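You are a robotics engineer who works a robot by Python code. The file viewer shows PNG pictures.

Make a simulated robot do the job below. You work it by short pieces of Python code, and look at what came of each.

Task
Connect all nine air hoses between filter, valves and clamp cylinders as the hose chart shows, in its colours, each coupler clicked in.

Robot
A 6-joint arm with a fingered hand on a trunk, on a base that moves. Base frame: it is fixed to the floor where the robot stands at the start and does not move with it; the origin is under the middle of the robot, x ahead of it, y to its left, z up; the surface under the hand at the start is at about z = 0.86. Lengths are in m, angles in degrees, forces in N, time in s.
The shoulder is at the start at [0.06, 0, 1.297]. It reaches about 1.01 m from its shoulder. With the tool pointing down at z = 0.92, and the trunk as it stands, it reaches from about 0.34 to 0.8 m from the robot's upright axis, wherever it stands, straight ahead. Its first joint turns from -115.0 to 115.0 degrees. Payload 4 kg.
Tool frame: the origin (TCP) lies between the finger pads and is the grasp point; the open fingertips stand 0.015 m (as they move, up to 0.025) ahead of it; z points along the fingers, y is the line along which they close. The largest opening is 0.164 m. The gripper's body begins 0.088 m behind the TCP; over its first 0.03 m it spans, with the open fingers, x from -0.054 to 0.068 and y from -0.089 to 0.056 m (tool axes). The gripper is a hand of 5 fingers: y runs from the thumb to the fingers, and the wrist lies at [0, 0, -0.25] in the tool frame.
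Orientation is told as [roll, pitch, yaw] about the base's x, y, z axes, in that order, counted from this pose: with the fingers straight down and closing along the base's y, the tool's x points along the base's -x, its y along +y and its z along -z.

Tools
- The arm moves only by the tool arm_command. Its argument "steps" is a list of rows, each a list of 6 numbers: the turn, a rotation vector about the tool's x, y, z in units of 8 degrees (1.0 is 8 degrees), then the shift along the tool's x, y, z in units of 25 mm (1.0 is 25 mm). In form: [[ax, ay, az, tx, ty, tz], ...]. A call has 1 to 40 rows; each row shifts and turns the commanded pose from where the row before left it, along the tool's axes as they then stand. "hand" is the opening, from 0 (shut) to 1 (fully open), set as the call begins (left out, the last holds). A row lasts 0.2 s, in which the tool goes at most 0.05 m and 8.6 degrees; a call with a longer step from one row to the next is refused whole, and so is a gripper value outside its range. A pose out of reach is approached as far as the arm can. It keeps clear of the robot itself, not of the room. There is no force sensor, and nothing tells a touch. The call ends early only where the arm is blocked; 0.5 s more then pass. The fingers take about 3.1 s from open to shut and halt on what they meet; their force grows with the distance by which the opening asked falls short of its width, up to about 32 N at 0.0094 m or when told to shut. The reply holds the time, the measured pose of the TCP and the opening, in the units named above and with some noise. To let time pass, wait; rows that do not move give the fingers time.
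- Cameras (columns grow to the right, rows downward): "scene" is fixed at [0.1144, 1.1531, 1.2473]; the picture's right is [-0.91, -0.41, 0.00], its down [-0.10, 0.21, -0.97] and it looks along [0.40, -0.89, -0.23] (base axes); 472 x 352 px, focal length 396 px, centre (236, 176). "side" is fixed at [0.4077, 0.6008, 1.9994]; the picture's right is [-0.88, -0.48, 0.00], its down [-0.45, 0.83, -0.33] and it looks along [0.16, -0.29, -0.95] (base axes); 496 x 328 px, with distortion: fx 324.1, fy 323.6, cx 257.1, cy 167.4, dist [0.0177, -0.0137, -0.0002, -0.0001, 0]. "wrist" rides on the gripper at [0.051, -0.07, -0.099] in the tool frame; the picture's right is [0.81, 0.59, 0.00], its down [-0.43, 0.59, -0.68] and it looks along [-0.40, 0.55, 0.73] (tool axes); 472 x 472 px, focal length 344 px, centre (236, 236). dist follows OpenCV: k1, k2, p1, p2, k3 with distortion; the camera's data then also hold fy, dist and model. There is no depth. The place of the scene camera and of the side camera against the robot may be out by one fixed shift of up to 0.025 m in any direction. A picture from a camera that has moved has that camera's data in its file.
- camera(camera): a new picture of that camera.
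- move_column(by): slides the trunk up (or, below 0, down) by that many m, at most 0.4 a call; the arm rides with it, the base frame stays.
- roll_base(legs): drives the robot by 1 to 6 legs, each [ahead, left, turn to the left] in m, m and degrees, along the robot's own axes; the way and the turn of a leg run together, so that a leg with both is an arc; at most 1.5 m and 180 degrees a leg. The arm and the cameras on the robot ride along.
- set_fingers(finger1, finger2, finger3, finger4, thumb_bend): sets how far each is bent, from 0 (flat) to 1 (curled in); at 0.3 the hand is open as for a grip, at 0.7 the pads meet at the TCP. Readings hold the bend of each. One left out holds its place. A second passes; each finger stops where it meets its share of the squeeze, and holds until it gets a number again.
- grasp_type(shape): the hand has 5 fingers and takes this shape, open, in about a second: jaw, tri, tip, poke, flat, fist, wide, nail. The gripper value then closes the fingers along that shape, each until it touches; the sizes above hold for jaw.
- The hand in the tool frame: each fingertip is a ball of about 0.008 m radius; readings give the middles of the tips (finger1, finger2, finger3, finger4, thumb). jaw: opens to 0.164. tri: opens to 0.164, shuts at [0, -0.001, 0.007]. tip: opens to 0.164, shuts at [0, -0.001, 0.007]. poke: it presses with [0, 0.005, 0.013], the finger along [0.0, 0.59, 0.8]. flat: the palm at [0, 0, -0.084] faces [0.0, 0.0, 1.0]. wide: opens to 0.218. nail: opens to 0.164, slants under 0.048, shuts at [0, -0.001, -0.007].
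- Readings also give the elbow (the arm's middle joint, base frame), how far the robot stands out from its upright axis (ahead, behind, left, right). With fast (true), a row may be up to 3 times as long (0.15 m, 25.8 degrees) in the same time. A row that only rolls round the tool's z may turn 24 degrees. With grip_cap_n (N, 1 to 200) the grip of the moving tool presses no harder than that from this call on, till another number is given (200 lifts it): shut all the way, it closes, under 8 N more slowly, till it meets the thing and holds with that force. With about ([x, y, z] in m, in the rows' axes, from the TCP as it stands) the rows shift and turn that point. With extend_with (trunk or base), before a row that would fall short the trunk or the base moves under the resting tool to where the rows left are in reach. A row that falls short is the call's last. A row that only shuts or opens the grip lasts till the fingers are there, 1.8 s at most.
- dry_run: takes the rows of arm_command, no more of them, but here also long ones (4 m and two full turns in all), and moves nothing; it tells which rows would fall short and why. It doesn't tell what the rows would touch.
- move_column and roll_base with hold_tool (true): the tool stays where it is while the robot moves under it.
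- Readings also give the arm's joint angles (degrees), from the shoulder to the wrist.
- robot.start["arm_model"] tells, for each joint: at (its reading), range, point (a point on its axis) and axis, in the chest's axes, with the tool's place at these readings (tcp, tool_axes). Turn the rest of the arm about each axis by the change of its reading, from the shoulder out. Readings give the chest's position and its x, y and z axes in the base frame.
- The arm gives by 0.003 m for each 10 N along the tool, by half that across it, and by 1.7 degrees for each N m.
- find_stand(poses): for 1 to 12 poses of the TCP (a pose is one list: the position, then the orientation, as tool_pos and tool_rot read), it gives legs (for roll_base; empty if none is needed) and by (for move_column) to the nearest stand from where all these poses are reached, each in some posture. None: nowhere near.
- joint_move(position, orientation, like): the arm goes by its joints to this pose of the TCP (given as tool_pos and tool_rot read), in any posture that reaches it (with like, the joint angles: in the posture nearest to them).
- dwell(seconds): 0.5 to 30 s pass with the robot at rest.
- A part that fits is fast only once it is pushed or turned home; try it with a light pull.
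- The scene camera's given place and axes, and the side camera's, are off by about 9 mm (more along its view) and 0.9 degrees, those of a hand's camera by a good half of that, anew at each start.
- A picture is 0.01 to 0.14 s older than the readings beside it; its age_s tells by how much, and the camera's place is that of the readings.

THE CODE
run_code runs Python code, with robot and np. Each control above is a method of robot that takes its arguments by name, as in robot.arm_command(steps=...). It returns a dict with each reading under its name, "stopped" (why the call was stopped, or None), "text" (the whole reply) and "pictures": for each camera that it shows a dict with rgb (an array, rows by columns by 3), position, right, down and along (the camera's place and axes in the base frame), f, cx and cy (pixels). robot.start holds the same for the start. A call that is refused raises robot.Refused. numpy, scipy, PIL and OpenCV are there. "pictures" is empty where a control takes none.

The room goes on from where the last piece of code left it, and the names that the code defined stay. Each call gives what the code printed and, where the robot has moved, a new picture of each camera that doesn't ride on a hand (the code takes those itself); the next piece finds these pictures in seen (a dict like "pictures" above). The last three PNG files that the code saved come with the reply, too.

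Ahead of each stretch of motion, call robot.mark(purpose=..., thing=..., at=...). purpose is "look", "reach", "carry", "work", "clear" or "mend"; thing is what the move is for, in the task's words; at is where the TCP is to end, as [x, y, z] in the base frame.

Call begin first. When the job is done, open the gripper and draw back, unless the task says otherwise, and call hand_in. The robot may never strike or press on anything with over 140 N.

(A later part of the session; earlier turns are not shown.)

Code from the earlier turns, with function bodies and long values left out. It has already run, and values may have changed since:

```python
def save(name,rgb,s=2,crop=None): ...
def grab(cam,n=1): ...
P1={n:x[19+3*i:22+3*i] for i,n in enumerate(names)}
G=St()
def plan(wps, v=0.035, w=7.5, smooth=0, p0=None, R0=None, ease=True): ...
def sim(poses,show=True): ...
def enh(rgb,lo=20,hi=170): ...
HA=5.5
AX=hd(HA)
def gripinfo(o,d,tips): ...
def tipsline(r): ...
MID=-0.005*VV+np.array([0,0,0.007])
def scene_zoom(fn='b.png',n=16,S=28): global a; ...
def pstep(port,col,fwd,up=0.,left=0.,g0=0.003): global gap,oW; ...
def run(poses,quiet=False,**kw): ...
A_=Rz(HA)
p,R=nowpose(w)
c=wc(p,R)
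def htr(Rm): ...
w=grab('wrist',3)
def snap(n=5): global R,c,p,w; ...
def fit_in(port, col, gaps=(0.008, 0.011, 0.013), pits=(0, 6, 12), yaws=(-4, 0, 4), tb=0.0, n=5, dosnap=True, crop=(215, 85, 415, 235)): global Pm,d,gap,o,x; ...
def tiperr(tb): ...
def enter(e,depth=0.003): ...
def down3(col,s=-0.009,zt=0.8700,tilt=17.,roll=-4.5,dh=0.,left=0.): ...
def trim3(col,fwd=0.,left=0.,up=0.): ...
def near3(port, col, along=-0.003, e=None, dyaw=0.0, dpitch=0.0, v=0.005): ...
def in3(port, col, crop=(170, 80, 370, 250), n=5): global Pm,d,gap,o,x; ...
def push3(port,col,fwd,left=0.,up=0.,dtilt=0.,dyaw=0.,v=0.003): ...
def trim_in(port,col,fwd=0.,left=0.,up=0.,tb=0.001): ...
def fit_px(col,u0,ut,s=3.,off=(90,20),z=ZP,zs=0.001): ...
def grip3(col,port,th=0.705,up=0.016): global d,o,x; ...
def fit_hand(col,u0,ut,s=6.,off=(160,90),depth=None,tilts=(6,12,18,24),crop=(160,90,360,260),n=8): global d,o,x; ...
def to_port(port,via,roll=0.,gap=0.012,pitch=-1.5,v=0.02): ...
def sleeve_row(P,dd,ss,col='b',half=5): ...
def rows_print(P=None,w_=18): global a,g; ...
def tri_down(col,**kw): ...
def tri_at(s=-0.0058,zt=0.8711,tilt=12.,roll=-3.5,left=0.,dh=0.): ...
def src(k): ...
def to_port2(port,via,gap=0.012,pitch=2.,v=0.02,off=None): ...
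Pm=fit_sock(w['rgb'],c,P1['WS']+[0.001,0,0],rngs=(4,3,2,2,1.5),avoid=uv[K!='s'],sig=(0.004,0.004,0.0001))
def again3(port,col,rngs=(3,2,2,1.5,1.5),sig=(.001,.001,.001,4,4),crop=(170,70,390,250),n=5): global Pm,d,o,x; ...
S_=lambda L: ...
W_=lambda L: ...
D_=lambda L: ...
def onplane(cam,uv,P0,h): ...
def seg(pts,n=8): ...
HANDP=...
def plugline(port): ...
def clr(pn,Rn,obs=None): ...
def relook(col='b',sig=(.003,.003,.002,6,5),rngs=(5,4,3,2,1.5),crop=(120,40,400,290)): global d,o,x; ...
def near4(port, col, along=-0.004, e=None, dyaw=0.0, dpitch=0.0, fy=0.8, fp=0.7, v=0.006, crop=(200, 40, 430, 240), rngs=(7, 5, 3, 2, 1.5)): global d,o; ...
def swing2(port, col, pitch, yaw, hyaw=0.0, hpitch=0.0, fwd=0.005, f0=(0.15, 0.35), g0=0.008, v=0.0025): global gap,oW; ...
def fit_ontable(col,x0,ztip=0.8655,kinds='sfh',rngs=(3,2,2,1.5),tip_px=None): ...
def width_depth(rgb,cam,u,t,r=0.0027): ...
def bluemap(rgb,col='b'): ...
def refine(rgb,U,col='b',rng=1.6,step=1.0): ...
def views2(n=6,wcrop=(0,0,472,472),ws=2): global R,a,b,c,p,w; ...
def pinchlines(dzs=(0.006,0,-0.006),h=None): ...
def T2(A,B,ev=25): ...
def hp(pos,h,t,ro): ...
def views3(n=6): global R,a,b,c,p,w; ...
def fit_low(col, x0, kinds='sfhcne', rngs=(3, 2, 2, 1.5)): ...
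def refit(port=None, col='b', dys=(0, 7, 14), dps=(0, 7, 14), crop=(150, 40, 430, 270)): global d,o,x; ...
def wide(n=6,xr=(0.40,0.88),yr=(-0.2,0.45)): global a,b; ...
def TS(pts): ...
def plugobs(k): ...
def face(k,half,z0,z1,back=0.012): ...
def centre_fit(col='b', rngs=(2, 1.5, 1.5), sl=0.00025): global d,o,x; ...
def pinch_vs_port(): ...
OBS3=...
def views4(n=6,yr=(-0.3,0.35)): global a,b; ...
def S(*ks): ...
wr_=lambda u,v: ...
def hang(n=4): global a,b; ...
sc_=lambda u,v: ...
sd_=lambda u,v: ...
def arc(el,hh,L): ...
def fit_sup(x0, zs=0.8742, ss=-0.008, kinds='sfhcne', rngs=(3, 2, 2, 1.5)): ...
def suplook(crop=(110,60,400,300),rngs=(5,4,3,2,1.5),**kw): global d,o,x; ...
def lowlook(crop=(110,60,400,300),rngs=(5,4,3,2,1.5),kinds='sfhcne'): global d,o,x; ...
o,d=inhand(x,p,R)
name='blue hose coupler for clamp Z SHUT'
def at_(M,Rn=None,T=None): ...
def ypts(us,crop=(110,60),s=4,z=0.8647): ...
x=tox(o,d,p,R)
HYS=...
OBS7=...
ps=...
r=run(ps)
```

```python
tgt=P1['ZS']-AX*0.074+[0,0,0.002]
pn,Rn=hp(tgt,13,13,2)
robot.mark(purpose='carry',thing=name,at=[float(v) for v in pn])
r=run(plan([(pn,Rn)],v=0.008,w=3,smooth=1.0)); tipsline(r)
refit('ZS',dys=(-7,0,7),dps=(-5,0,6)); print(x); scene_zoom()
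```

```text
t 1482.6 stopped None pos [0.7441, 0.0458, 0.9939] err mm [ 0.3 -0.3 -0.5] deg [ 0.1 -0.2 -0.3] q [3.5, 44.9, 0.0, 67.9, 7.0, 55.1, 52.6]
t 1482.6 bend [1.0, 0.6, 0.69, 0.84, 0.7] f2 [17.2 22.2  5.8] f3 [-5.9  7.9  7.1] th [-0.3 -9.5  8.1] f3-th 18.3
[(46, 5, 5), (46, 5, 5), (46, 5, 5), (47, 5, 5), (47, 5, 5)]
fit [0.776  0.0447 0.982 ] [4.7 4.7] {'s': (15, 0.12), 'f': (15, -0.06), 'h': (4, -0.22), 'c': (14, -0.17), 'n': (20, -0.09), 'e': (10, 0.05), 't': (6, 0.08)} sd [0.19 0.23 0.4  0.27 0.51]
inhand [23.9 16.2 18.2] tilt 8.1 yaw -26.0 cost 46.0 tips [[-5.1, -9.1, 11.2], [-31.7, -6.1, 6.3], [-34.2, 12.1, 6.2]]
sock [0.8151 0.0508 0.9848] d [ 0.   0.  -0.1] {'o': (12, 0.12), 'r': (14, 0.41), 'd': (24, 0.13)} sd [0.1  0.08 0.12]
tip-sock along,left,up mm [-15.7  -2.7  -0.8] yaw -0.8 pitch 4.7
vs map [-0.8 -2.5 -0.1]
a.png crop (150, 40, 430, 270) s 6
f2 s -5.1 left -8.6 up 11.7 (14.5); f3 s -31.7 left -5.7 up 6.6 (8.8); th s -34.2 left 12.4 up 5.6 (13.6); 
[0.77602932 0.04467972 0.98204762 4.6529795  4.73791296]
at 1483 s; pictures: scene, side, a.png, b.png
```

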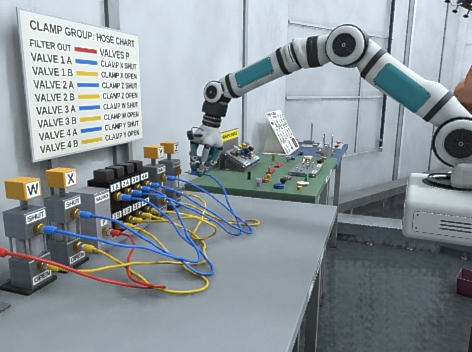

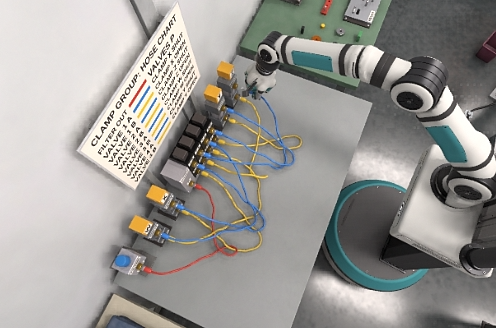

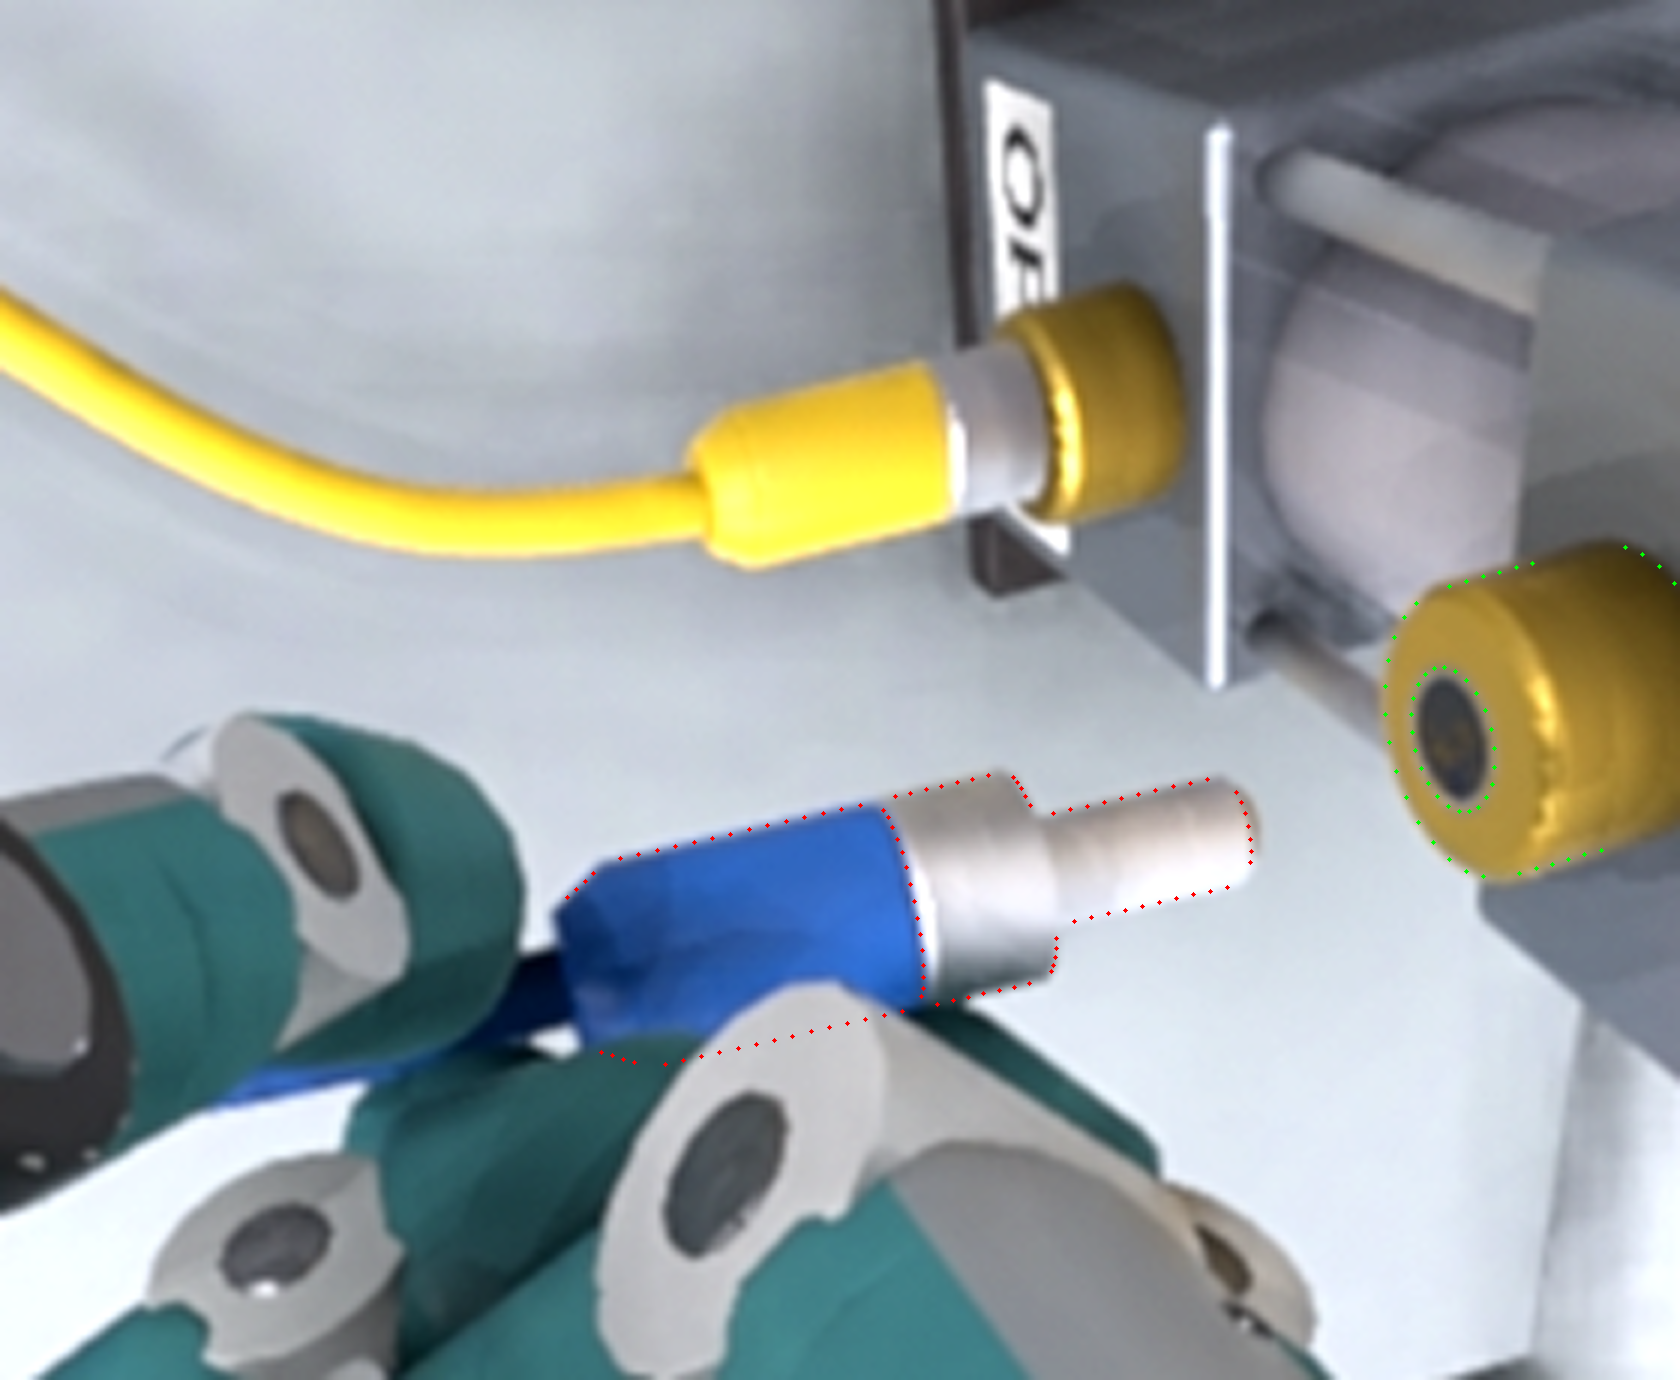

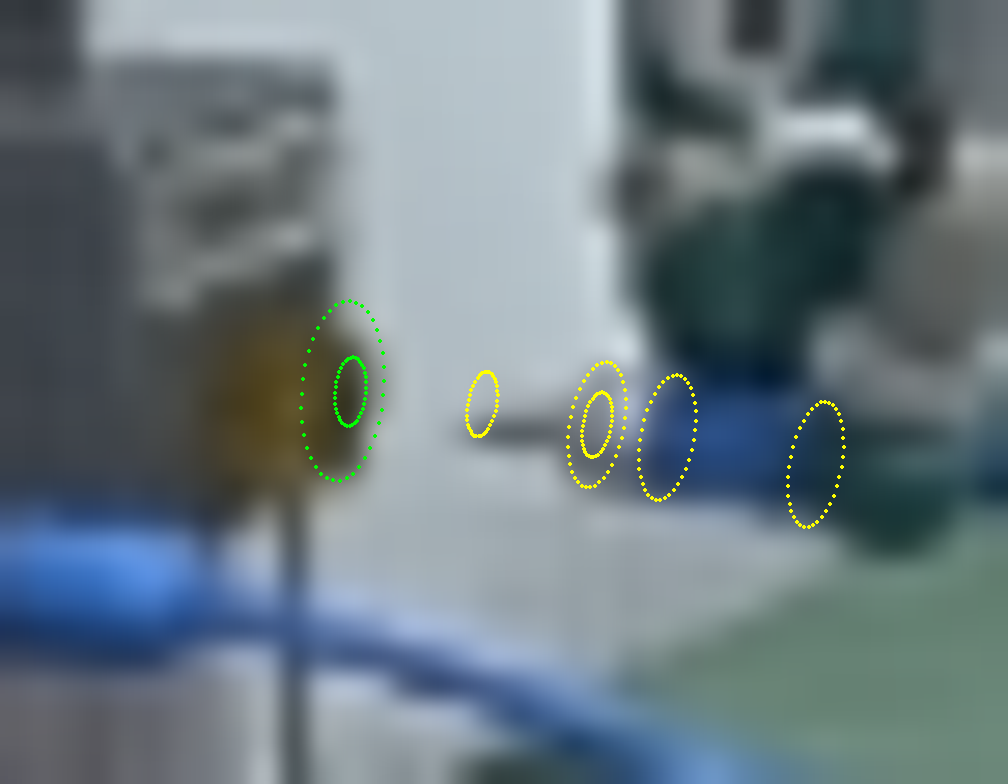

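```python
P1['ZS']=Pm.copy()
e=tiperr(0)
e=near4('ZS','b',along=-0.0048,e=e,dyaw=0,dpitch=-1.5,fy=0.9,fp=0.85,crop=(220,70,430,250))
rows_print(); e=tiperr(0.0018); gripinfo(o,d,G.last['fingertips'])
```

```text
tip err with tb [-15.1  -2.7  -0.7]
t 1483.5 stopped None pos [0.7547, 0.0484, 0.9978] err mm [ 0.7 -1.3  1.4] deg [ 0.3 -0.6  0.1] q [3.2, 47.4, 0.0, 62.9, 6.7, 58.6, 53.1]
t 1483.5 bend [1.0, 0.6, 0.69, 0.84, 0.7] f2 [17.2 22.2  5.8] f3 [-5.9  7.9  7.1] th [-0.3 -9.5  8.1] f3-th 18.3
fit [0.7866 0.0488 0.9843] [5.3 4. ] {'s': (16, 0.13), 'f': (15, -0.09), 'h': (4, -0.21), 'c': (14, -0.15), 'n': (20, -0.04), 'e': (10, 0.09), 't': (7, -0.04)} sd [0.2  0.25 0.45 0.28 0.53]
inhand [24.  16.2 18.2] tilt 7.7 yaw -25.7 cost 42.0 tips [[-5.1, -9.2, 11.1], [-31.7, -6.0, 6.4], [-34.1, 12.1, 6.4]]
sock [0.8157 0.0514 0.9846] d [-0.2 -0.1 -0.2] {'o': (12, 0.19), 'r': (11, 0.49), 'd': (20, -0.09)} sd [0.09 0.08 0.13]
tip-sock along,left,up mm [-5.4  0.1  1.3] yaw -0.2 pitch 4.0
vs map [ 0.6  0.6 -0.2]
a.png crop (220, 70, 430, 250) s 6
hand [13.1 12.2  2.5]
tip err with tb [-4.8  0.1  1.4]
socket [180.26 171.26] axis [(0.024, [181.71, 170.99]), (0.016, [183.92, 171.35]), (0.005, [186.97, 171.85]), (-0.019, [193.68, 172.94])]
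     [176 177 178 179 180 181 182 183 184 185 186 187 188 189 190 191 192 193]
166 [103  92  72  76 158 188 185 185 186 190 186  75  39  47  54  56  51  39]
167 [ 68  65  58  74 159 189 184 183 185 191 199  90  39  44  51  57  42  40]
168 [ 59  60  63  74 143 189 188 185 186 189 196 145  58  35  40  38  27  60]
169 [ 57  62  68  52  78 159 188 188 187 175 161 178  76  36  48  29  27  43]
170 [ 56  58  66  51  49 123 150 155 154 150 145 171  86  62  67  65  76  60]
171 [ 50  56  76  54  39 110 116 103 107 132 136 100  66  70  70  63  56  49]
172 [ 59  59  68  52  61 162 172 130 111 114 117  80  57  62  65  59  43  42]
173 [ 60  69  80  67  86 170 181 181 178 134 117 100  79  78  72  56  49  47]
174 [ 53  74  78 125 149 177 176 176 179 177 176 169 164 164 144 107  98  97]
175 [ 79 126  84 166 177 174 173 172 172 166 163 161 160 157 155 165 167 169]
176 [148 171  91 168 176 172 175 174 174 167 163 162 160 156 153 161 163 162]
177 [154 173  99 170 179 176 177 174 173 164 161 162 159 155 151 158 158 157]
tip err with tb [-4.4 -0.9 -0.1]
f2 s -5.1 left -8.6 up 11.6 (14.5); f3 s -31.7 left -5.7 up 6.8 (8.8); th s -34.1 left 12.5 up 5.8 (13.7);
at 1484 s; pictures: scene, side, a.png, b.png
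```

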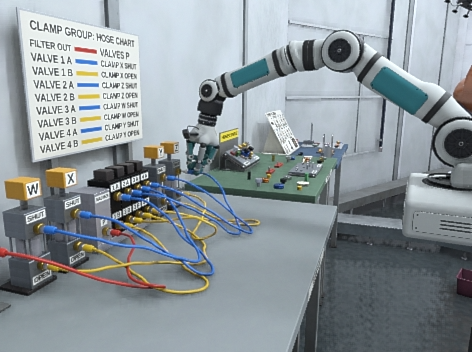

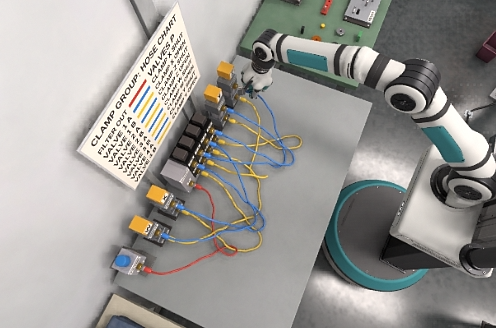

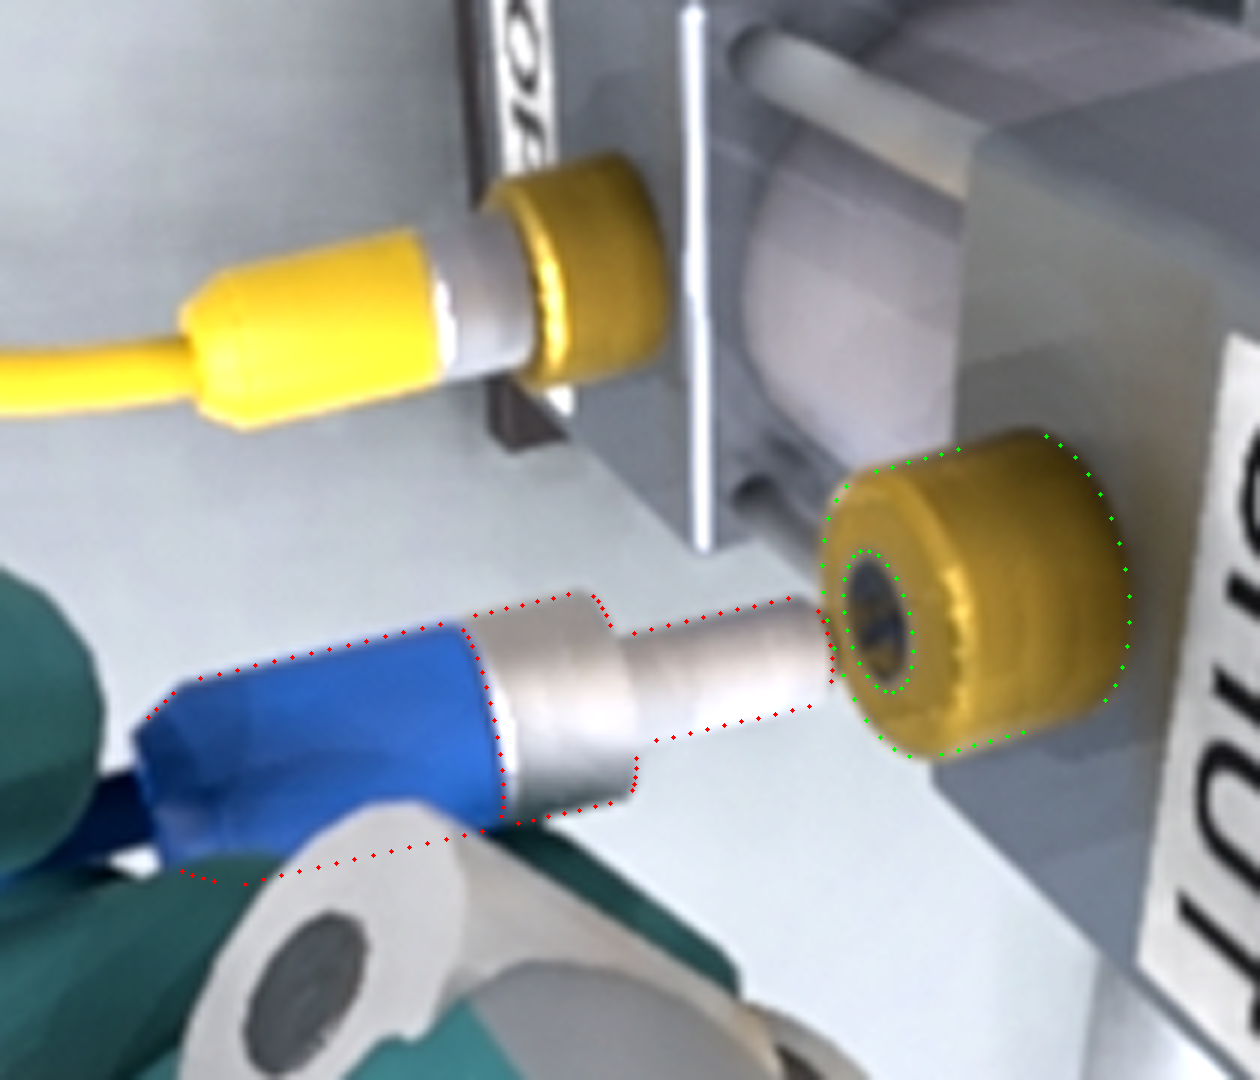

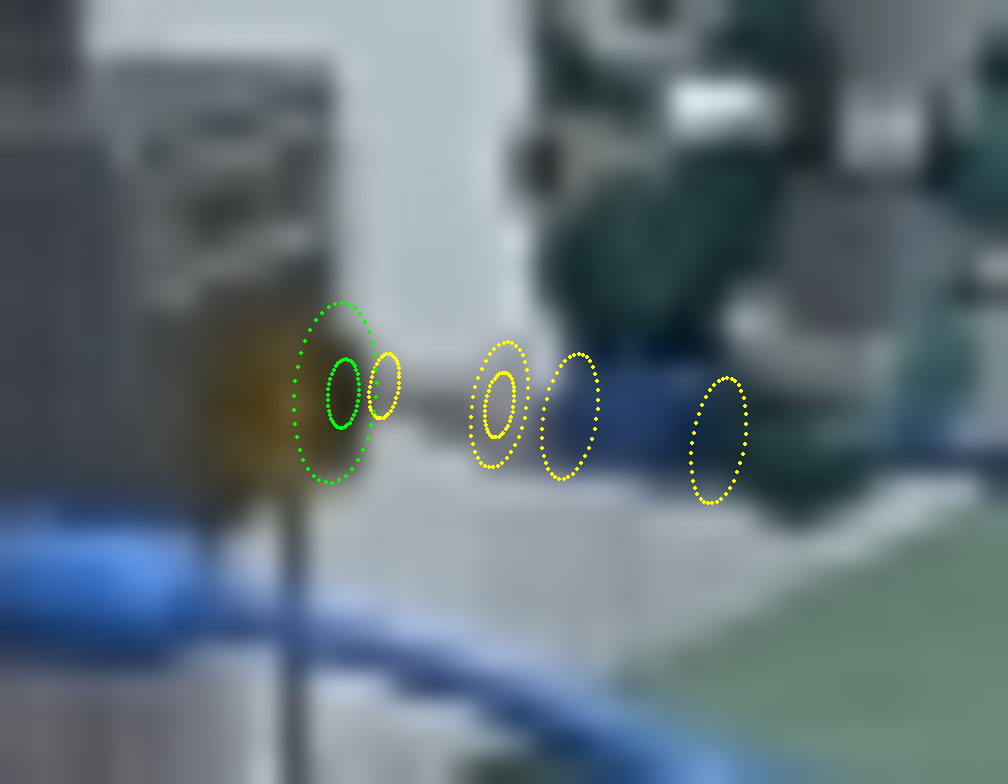

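```python
enter(e,0.0038)
fit_in('ZS','b',gaps=(0.012,),tb=0.0018); pinch_vs_port(); scene_zoom(); print(htr(R))
```

```text
t 1485.0 stopped None pos [0.7623, 0.0489, 0.9983] err mm [ 0.2 -2.5  1.8] deg [ 0.3 -0.6  0. ] q [3.1, 49.0, 0.0, 60.3, 6.6, 59.7, 53.5]
t 1485.0 bend [1.0, 0.6, 0.69, 0.84, 0.7] f2 [16.9 23.4  7.7] f3 [-5.9  7.9  7.1] th [-0.3 -9.5  8.1] f3-th 18.3
IN ZS gap 12.6 yaw -1.8 pitch 1.2 cost 30.4 inhand [23.5 17.  19.9]
f2 s -5.1 left -9.1 up 11.2 (14.4); f3 s -32.1 left -5.7 up 6.9 (9.0); th s -34.9 left 12.4 up 5.9 (13.7); 
a.png crop (215, 85, 415, 235) s 5
tips vs port: f3 [-54.1  -4.3   4.8] th [-56.3  13.9   4.7] mid [-55.2   4.8   4.7]
[13.04859988 12.17855138  2.54176448]
at 1485 s; pictures: scene, side, a.png, b.png
```

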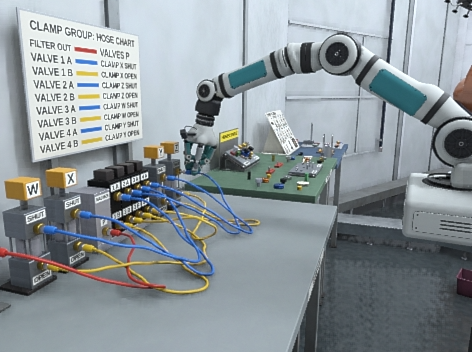

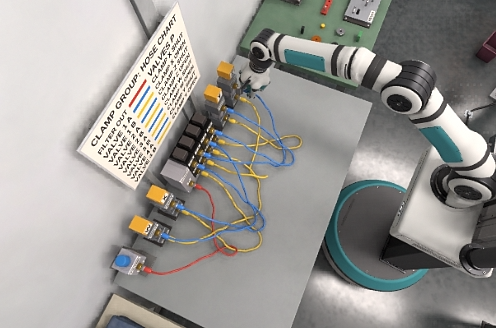

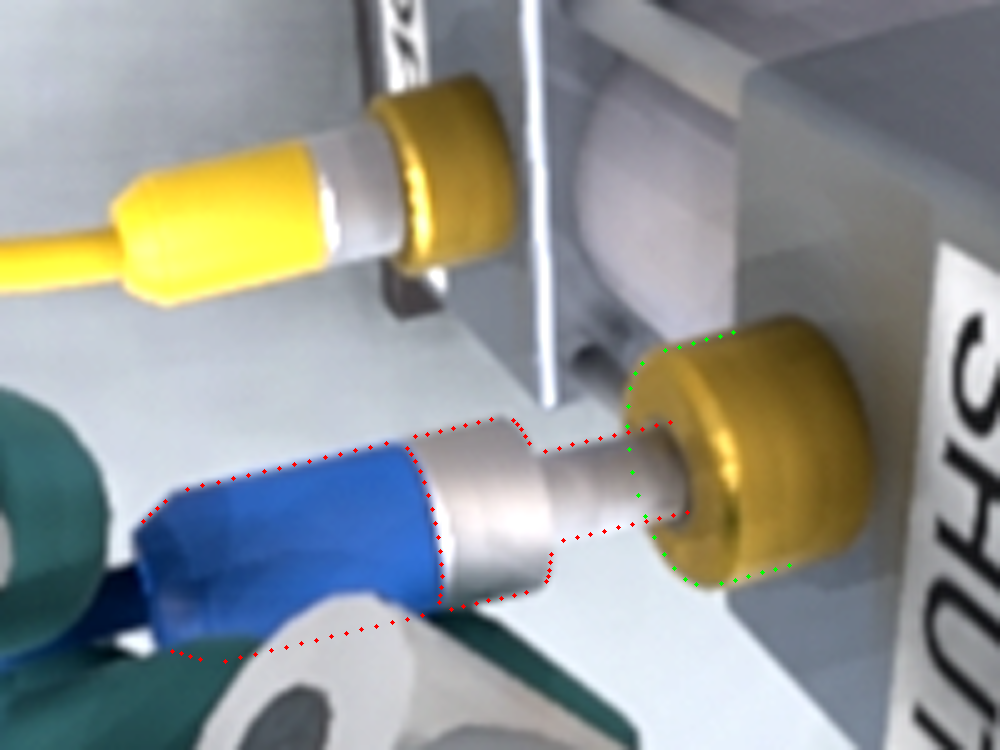

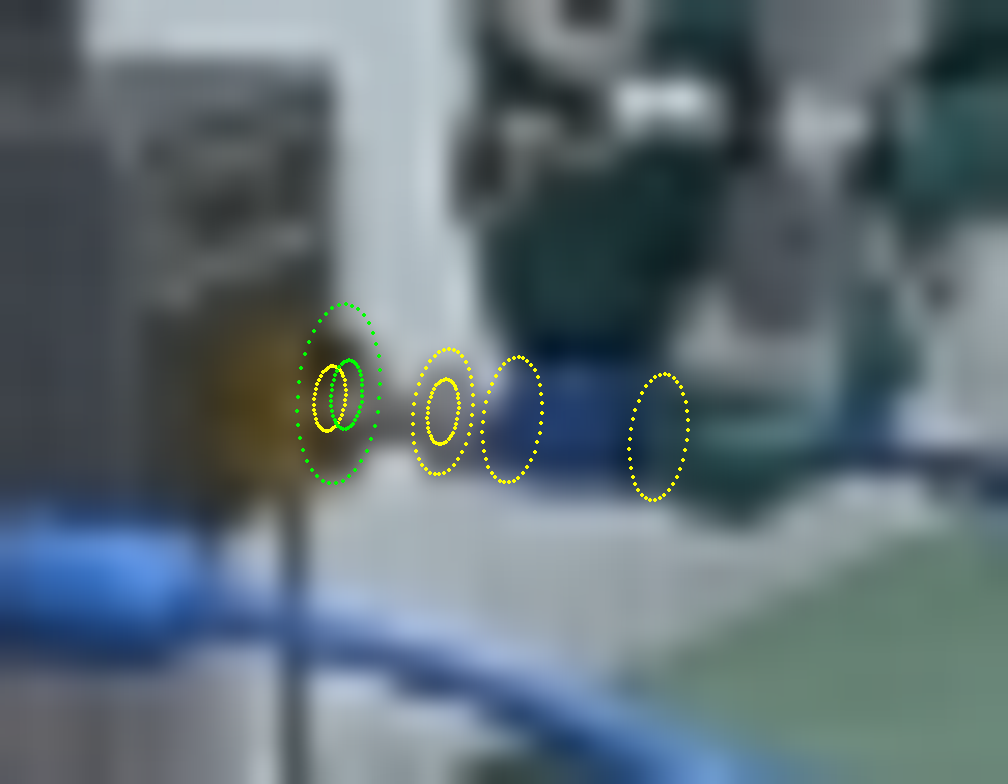

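```python
snap(); print('cam',c['t'],'p',p,'cmd',G.p,(p-G.p)*1e3)
print(clr(p,R,OBS7))
print({k:(v[0].min(0).round(3),v[0].max(0).round(3),v[1]) for k,v in OBS7.items()})
print({k:((v[0]@R.T+p-Pm)@A_*1e3).round(0).tolist() if len(v[0])<9 else len(v[0]) for k,v in HANDP.items()})
a=grab('scene',24); save('b.png',a['rgb'],12,(140,110,240,190))
b=grab('side',24); save('c.png',b['rgb'],12,(200,40,300,120))
save('a.png',enh(w['rgb'],5,200),2.5)
```

```text
cam [0.7518617  0.12321367 1.10537334] p [0.76225211 0.04969689 0.99706497] cmd [0.76208852 0.05138802 0.99648061] [ 0.16358943 -1.69113033  0.58436076]
{'YSplug': (62, 'th'), 'YShose': (56, 'th'), 'Yface': (51, 'f1'), 'Zface': (12, 'f2'), 'ZO': (67, 'f3'), 'YC': (71, 'f3')}
{'YSplug': (array([0.778, 0.148, 0.985]), array([0.814, 0.151, 0.985]), 0.008), 'YShose': (array([0.612, 0.144, 0.932]), array([0.776, 0.15 , 0.985]), 0.0027), 'Yface': (array([0.815, 0.127, 0.87 ]), array([0.82 , 0.177, 1.11 ]), 0.0), 'Zface': (array([0.826, 0.029, 0.87 ]), array([0.83 , 0.079, 1.11 ]), 0.0), 'ZO': (array([0.788, 0.049, 0.91 ]), array([0.824, 0.053, 0.91 ]), 0.008), 'YC': (array([0.644, 0.049, 0.876]), array([0.781, 0.251, 0.909]), 0.0027)}
{'f3': 24, 'f2': 24, 'th': 24, 'f1': 16, 'f4': 24, 'palm': 26, 'cam': [[-69.0, 62.0, 152.0], [-68.0, 66.0, 149.0], [-66.0, 71.0, 146.0], [-65.0, 75.0, 143.0], [-64.0, 79.0, 140.0], [-62.0, 84.0, 137.0], [-61.0, 88.0, 134.0], [-59.0, 92.0, 131.0]]}
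at 1485 s; pictures: b.png, c.png, a.png
```

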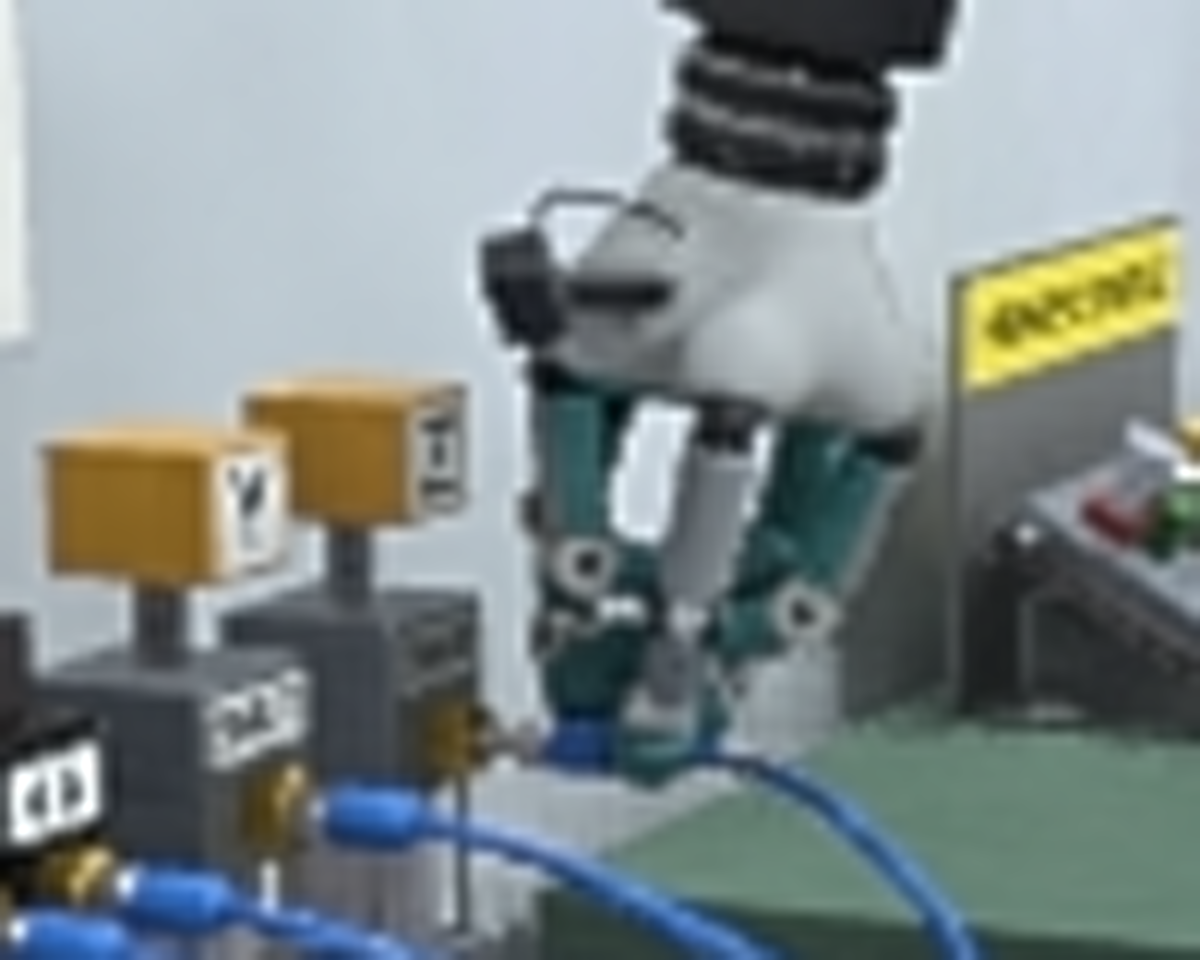

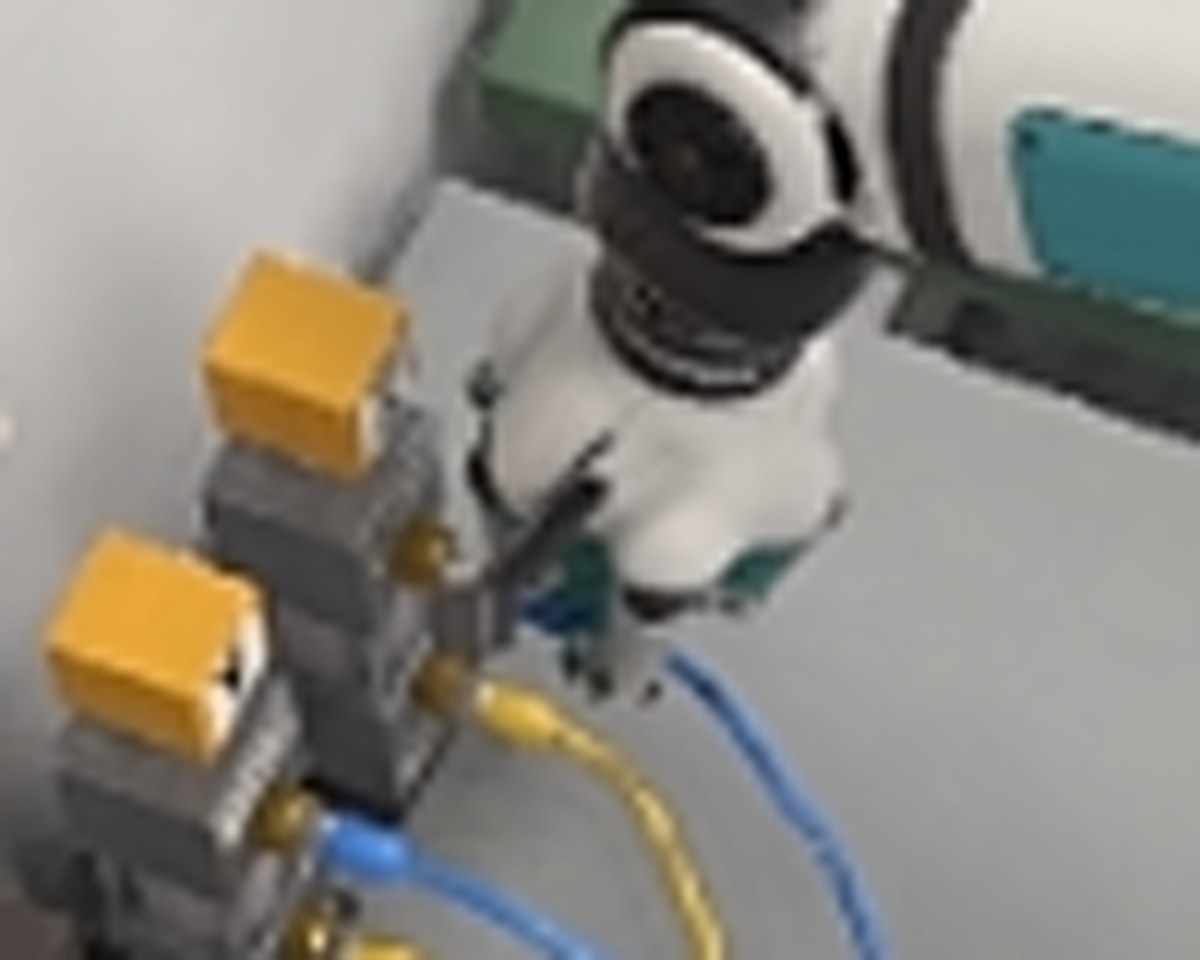

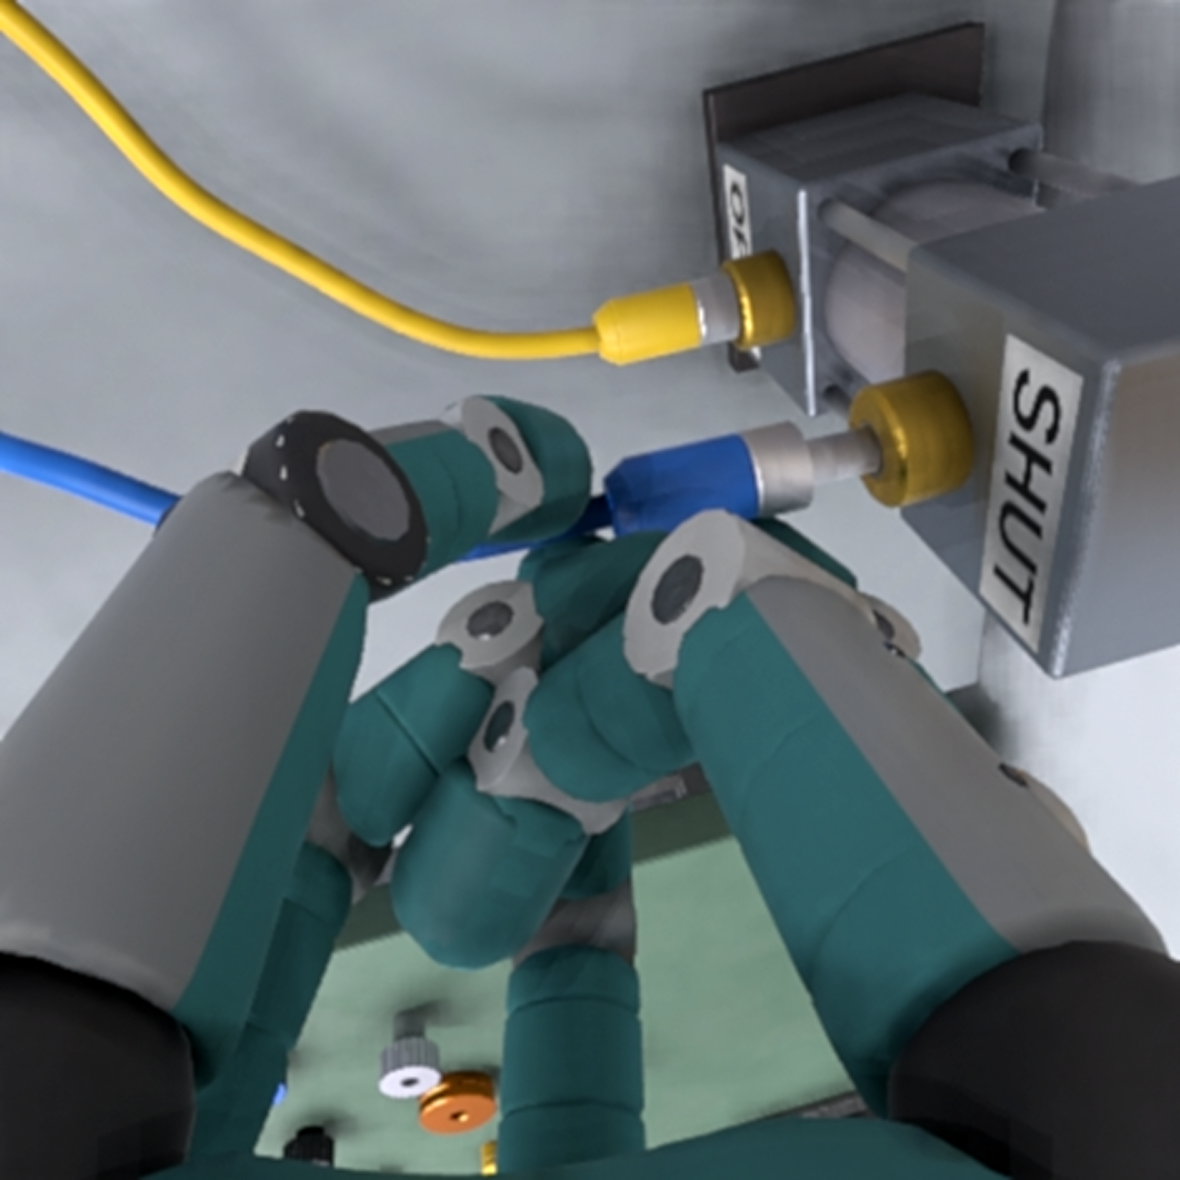

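```python
swing2('ZS','b',pitch=0.,yaw=-1.8,hyaw=-6,hpitch=7,fwd=0.0042,f0=(0.7,0.95),g0=0.0085)
pinch_vs_port()
```

```text
t 1486.4 stopped None pos [0.765, 0.0475, 0.9959] err mm [-0.4 -2.4 -0.7] deg [ 0.5 -0.2 -0.1] q [2.9, 44.4, 0.0, 69.4, 6.5, 48.2, 58.8]
t 1486.4 bend [1.0, 0.6, 0.69, 0.84, 0.7] f2 [16.3 22.7  6.8] f3 [-5.9  7.9  7.1] th [-0.3 -9.5  8.1] f3-th 18.3
SEAT ZS collar gap 11.4 mm yaw -0.9 pitch 0.3 sock in tool [40.5 18.4 28. ] plug in tool [22.7 11.  21. ] n 61
f2 s -6.2 left -13.5 up 12.7 (18.5); f3 s -30.8 left -7.3 up 4.3 (8.5); th s -31.3 left 10.9 up 3.4 (11.5); 
lag 0.6 hand [ 7.1 18.7  1.9]
tips vs port: f3 [-51.4  -6.    4.5] th [-51.6  12.3   4.1] mid [-51.5   3.2   4.3]
at 1486 s; pictures: scene, side, a.png, b.png
```

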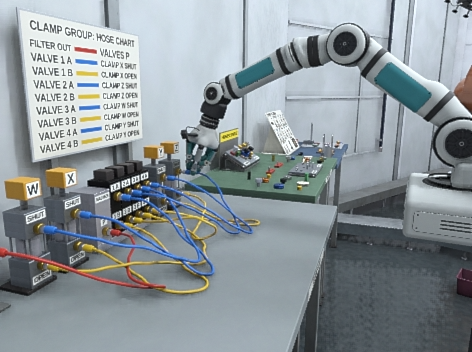

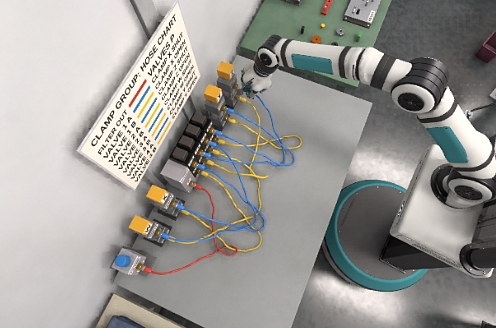

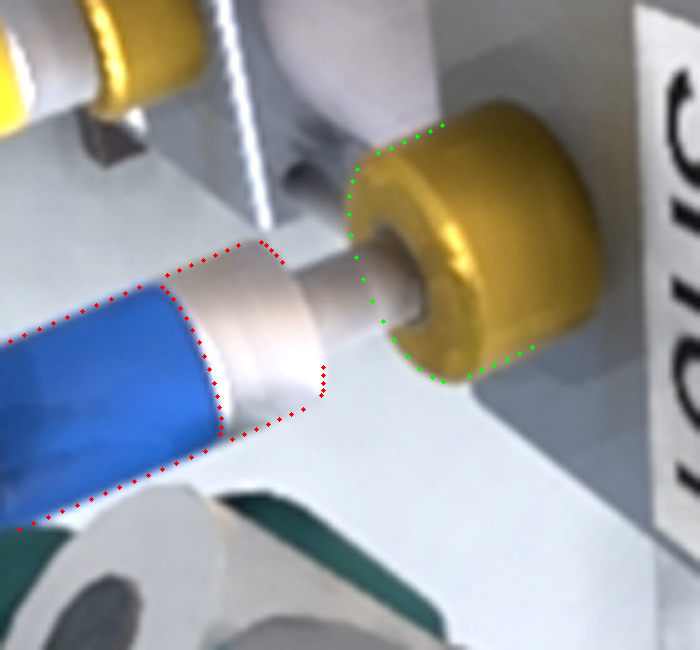

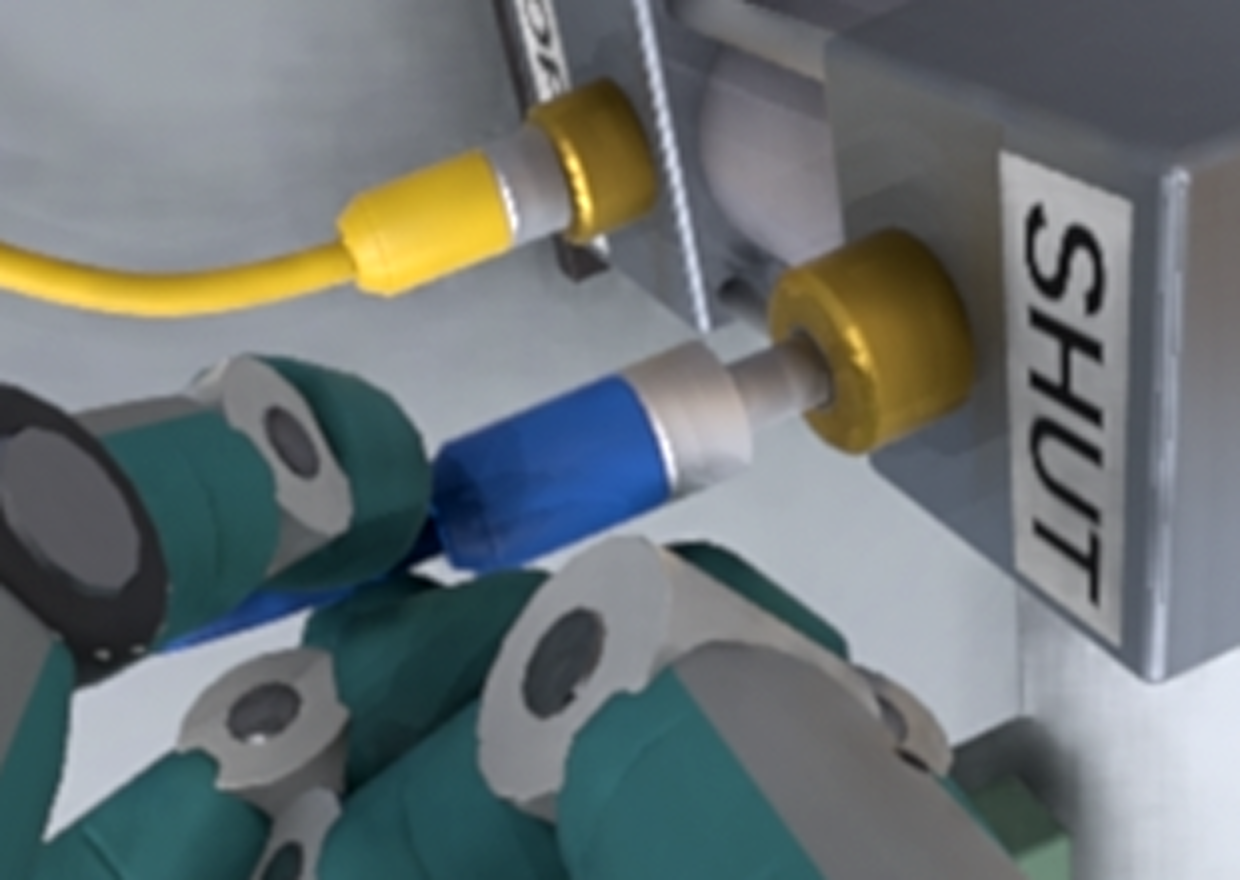

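```python
fit_in('ZS','b',gaps=(0.011,),pits=(-5,0,6),tb=0.0018); pinch_vs_port(); scene_zoom(); rows_print()
print(G.last['fingertips'])
```

```text
IN ZS gap 10.9 yaw -0.4 pitch 1.3 cost 17.2 inhand [22.7 11.8 22.2]
f2 s -6.8 left -12.6 up 13.8 (18.7); f3 s -31.4 left -6.3 up 5.9 (8.6); th s -31.8 left 12.0 up 4.9 (13.0); 
a.png crop (215, 85, 415, 235) s 5
tips vs port: f3 [-51.6  -5.8   4.7] th [-51.8  12.5   4.4] mid [-51.7   3.3   4.5]
socket [180.49 171.48] axis [(0.024, [179.34, 171.32]), (0.016, [181.54, 171.56]), (0.005, [184.57, 171.9]), (-0.019, [191.25, 172.65])]
     [176 177 178 179 180 181 182 183 184 185 186 187 188 189 190 191 192 193]
166 [ 95  88  72  80 160 190 187 187 192 185  78  45  45  39  34  41  82  87]
167 [ 69  69  62  79 161 191 186 186 193 204  85  40  46  40  40  68  85  84]
168 [ 59  59  62  85 142 192 189 187 193 204  90  31  33  35  38  72 100  84]
169 [ 57  60  75 106  80 156 191 179 184 195 123  49  33  32  55 108 115 107]
170 [ 56  60  80  67  71 120 166 136 137 137  87  75  81  64  66  95 111 117]
171 [ 51  56  77  65  86  92 114 119 122  83  72  79  74  65  69  49  59  67]
172 [ 59  60  67  50  64  90  97  99 100  63  63  67  62  58  69  54  60  68]
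173 [ 61  69  80  66  89 170 143 101  97  80  69  60  53  48  65  53  53  53]
174 [ 50  74  78 126 153 186 183 170 171 171 145 116 105 103 102  68  51  50]
175 [ 78 125  83 167 178 178 176 173 173 172 178 174 175 174 169 138  99  94]
176 [150 171  90 168 177 174 176 174 173 168 171 171 171 166 163 166 163 158]
177 [156 172  98 169 180 177 177 174 173 164 166 167 164 161 158 162 154 148]
[[-0.0206, 0.0052, -0.0474], [0.0163, 0.0227, 0.0068], [-0.0059, 0.0079, 0.0071], [0.0135, 0.0038, -0.0165], [-0.0003, -0.0095, 0.0081]]
at 1486 s; pictures: a.png, b.png
```

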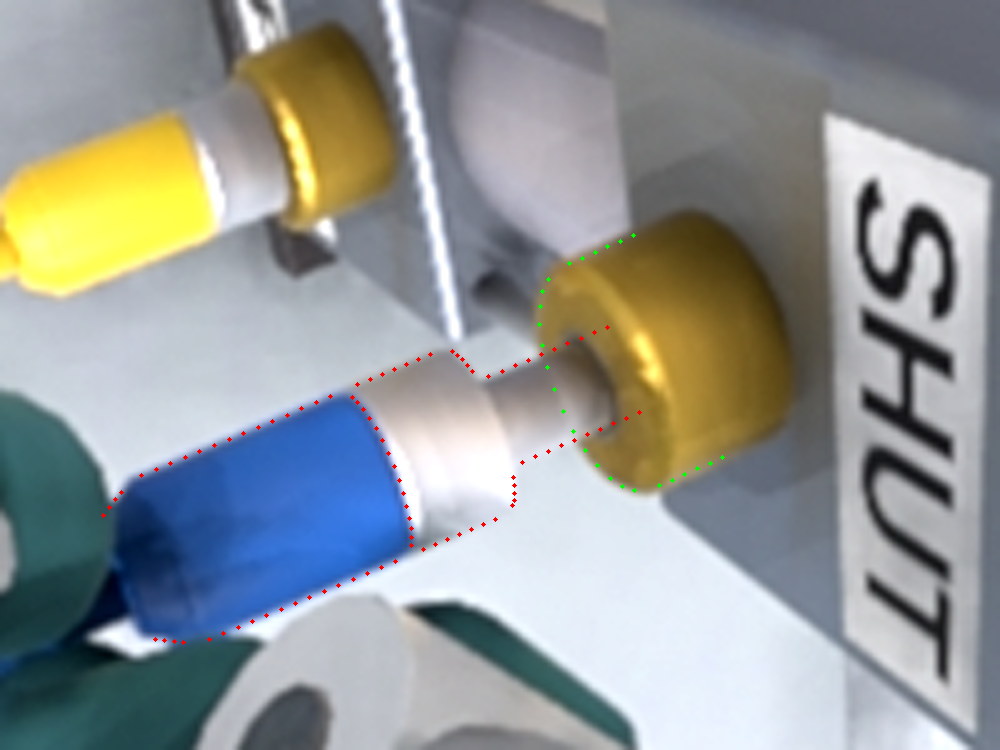

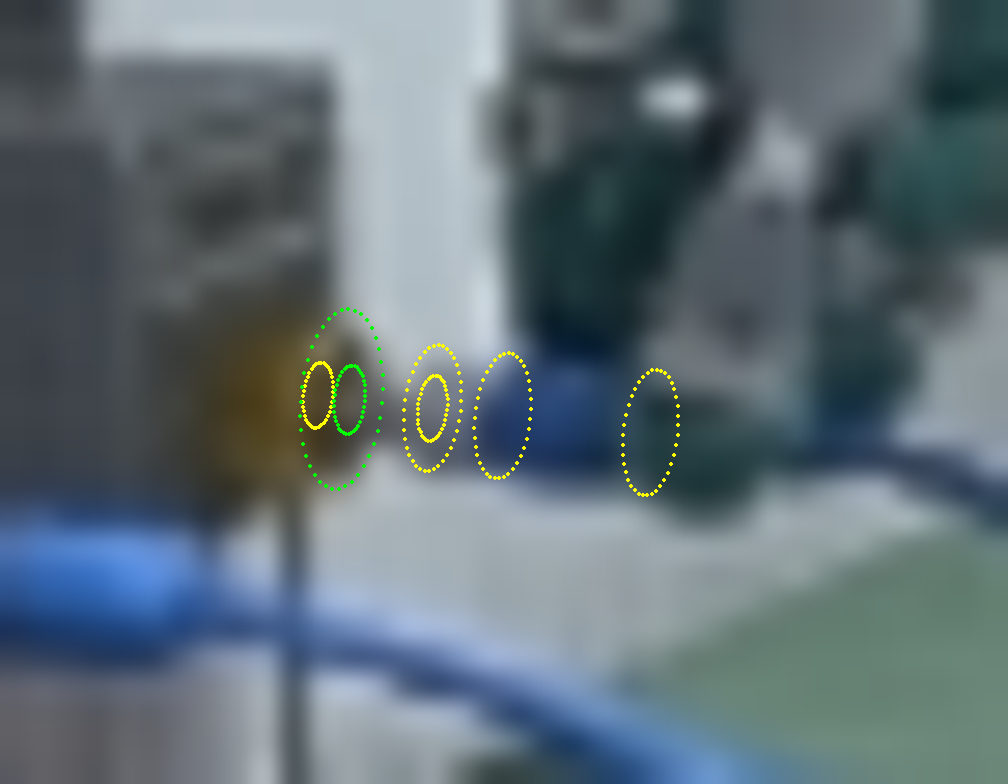

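```python
pstep('ZS','b',0.0038,up=-0.0004,left=-0.0006,g0=0.008); pinch_vs_port(); print(htr(R))
```

```text
t 1486.9 stopped None pos [0.7673, 0.0477, 0.9964] err mm [-1.9 -1.9  0.2] deg [ 0.4 -0.2 -0.1] q [2.9, 45.0, 0.0, 68.4, 6.4, 48.6, 58.9]
t 1486.9 bend [1.0, 0.6, 0.69, 0.84, 0.7] f2 [16.3 22.7  6.8] f3 [-7.3  7.1  8.1] th [-0.3 -9.5  8.1] f3-th 18.0
SEAT ZS collar gap 11.0 mm yaw -1.3 pitch 1.5 sock in tool [38.3 17.4 26.4] plug in tool [20.8  9.9 19.9] n 58
f2 s -3.5 left -13.8 up 12.5 (18.6); f3 s -29.6 left -7.5 up 3.2 (8.2); th s -29.0 left 10.5 up 3.6 (11.1); 
lag 2.1
tips vs port: f3 [-49.8  -5.9   2.3] th [-48.9  12.1   3.4] mid [-49.3   3.1   2.8]
[ 7.15262927 18.66048884  1.81354479]
at 1487 s; pictures: scene, side, a.png, b.png
```

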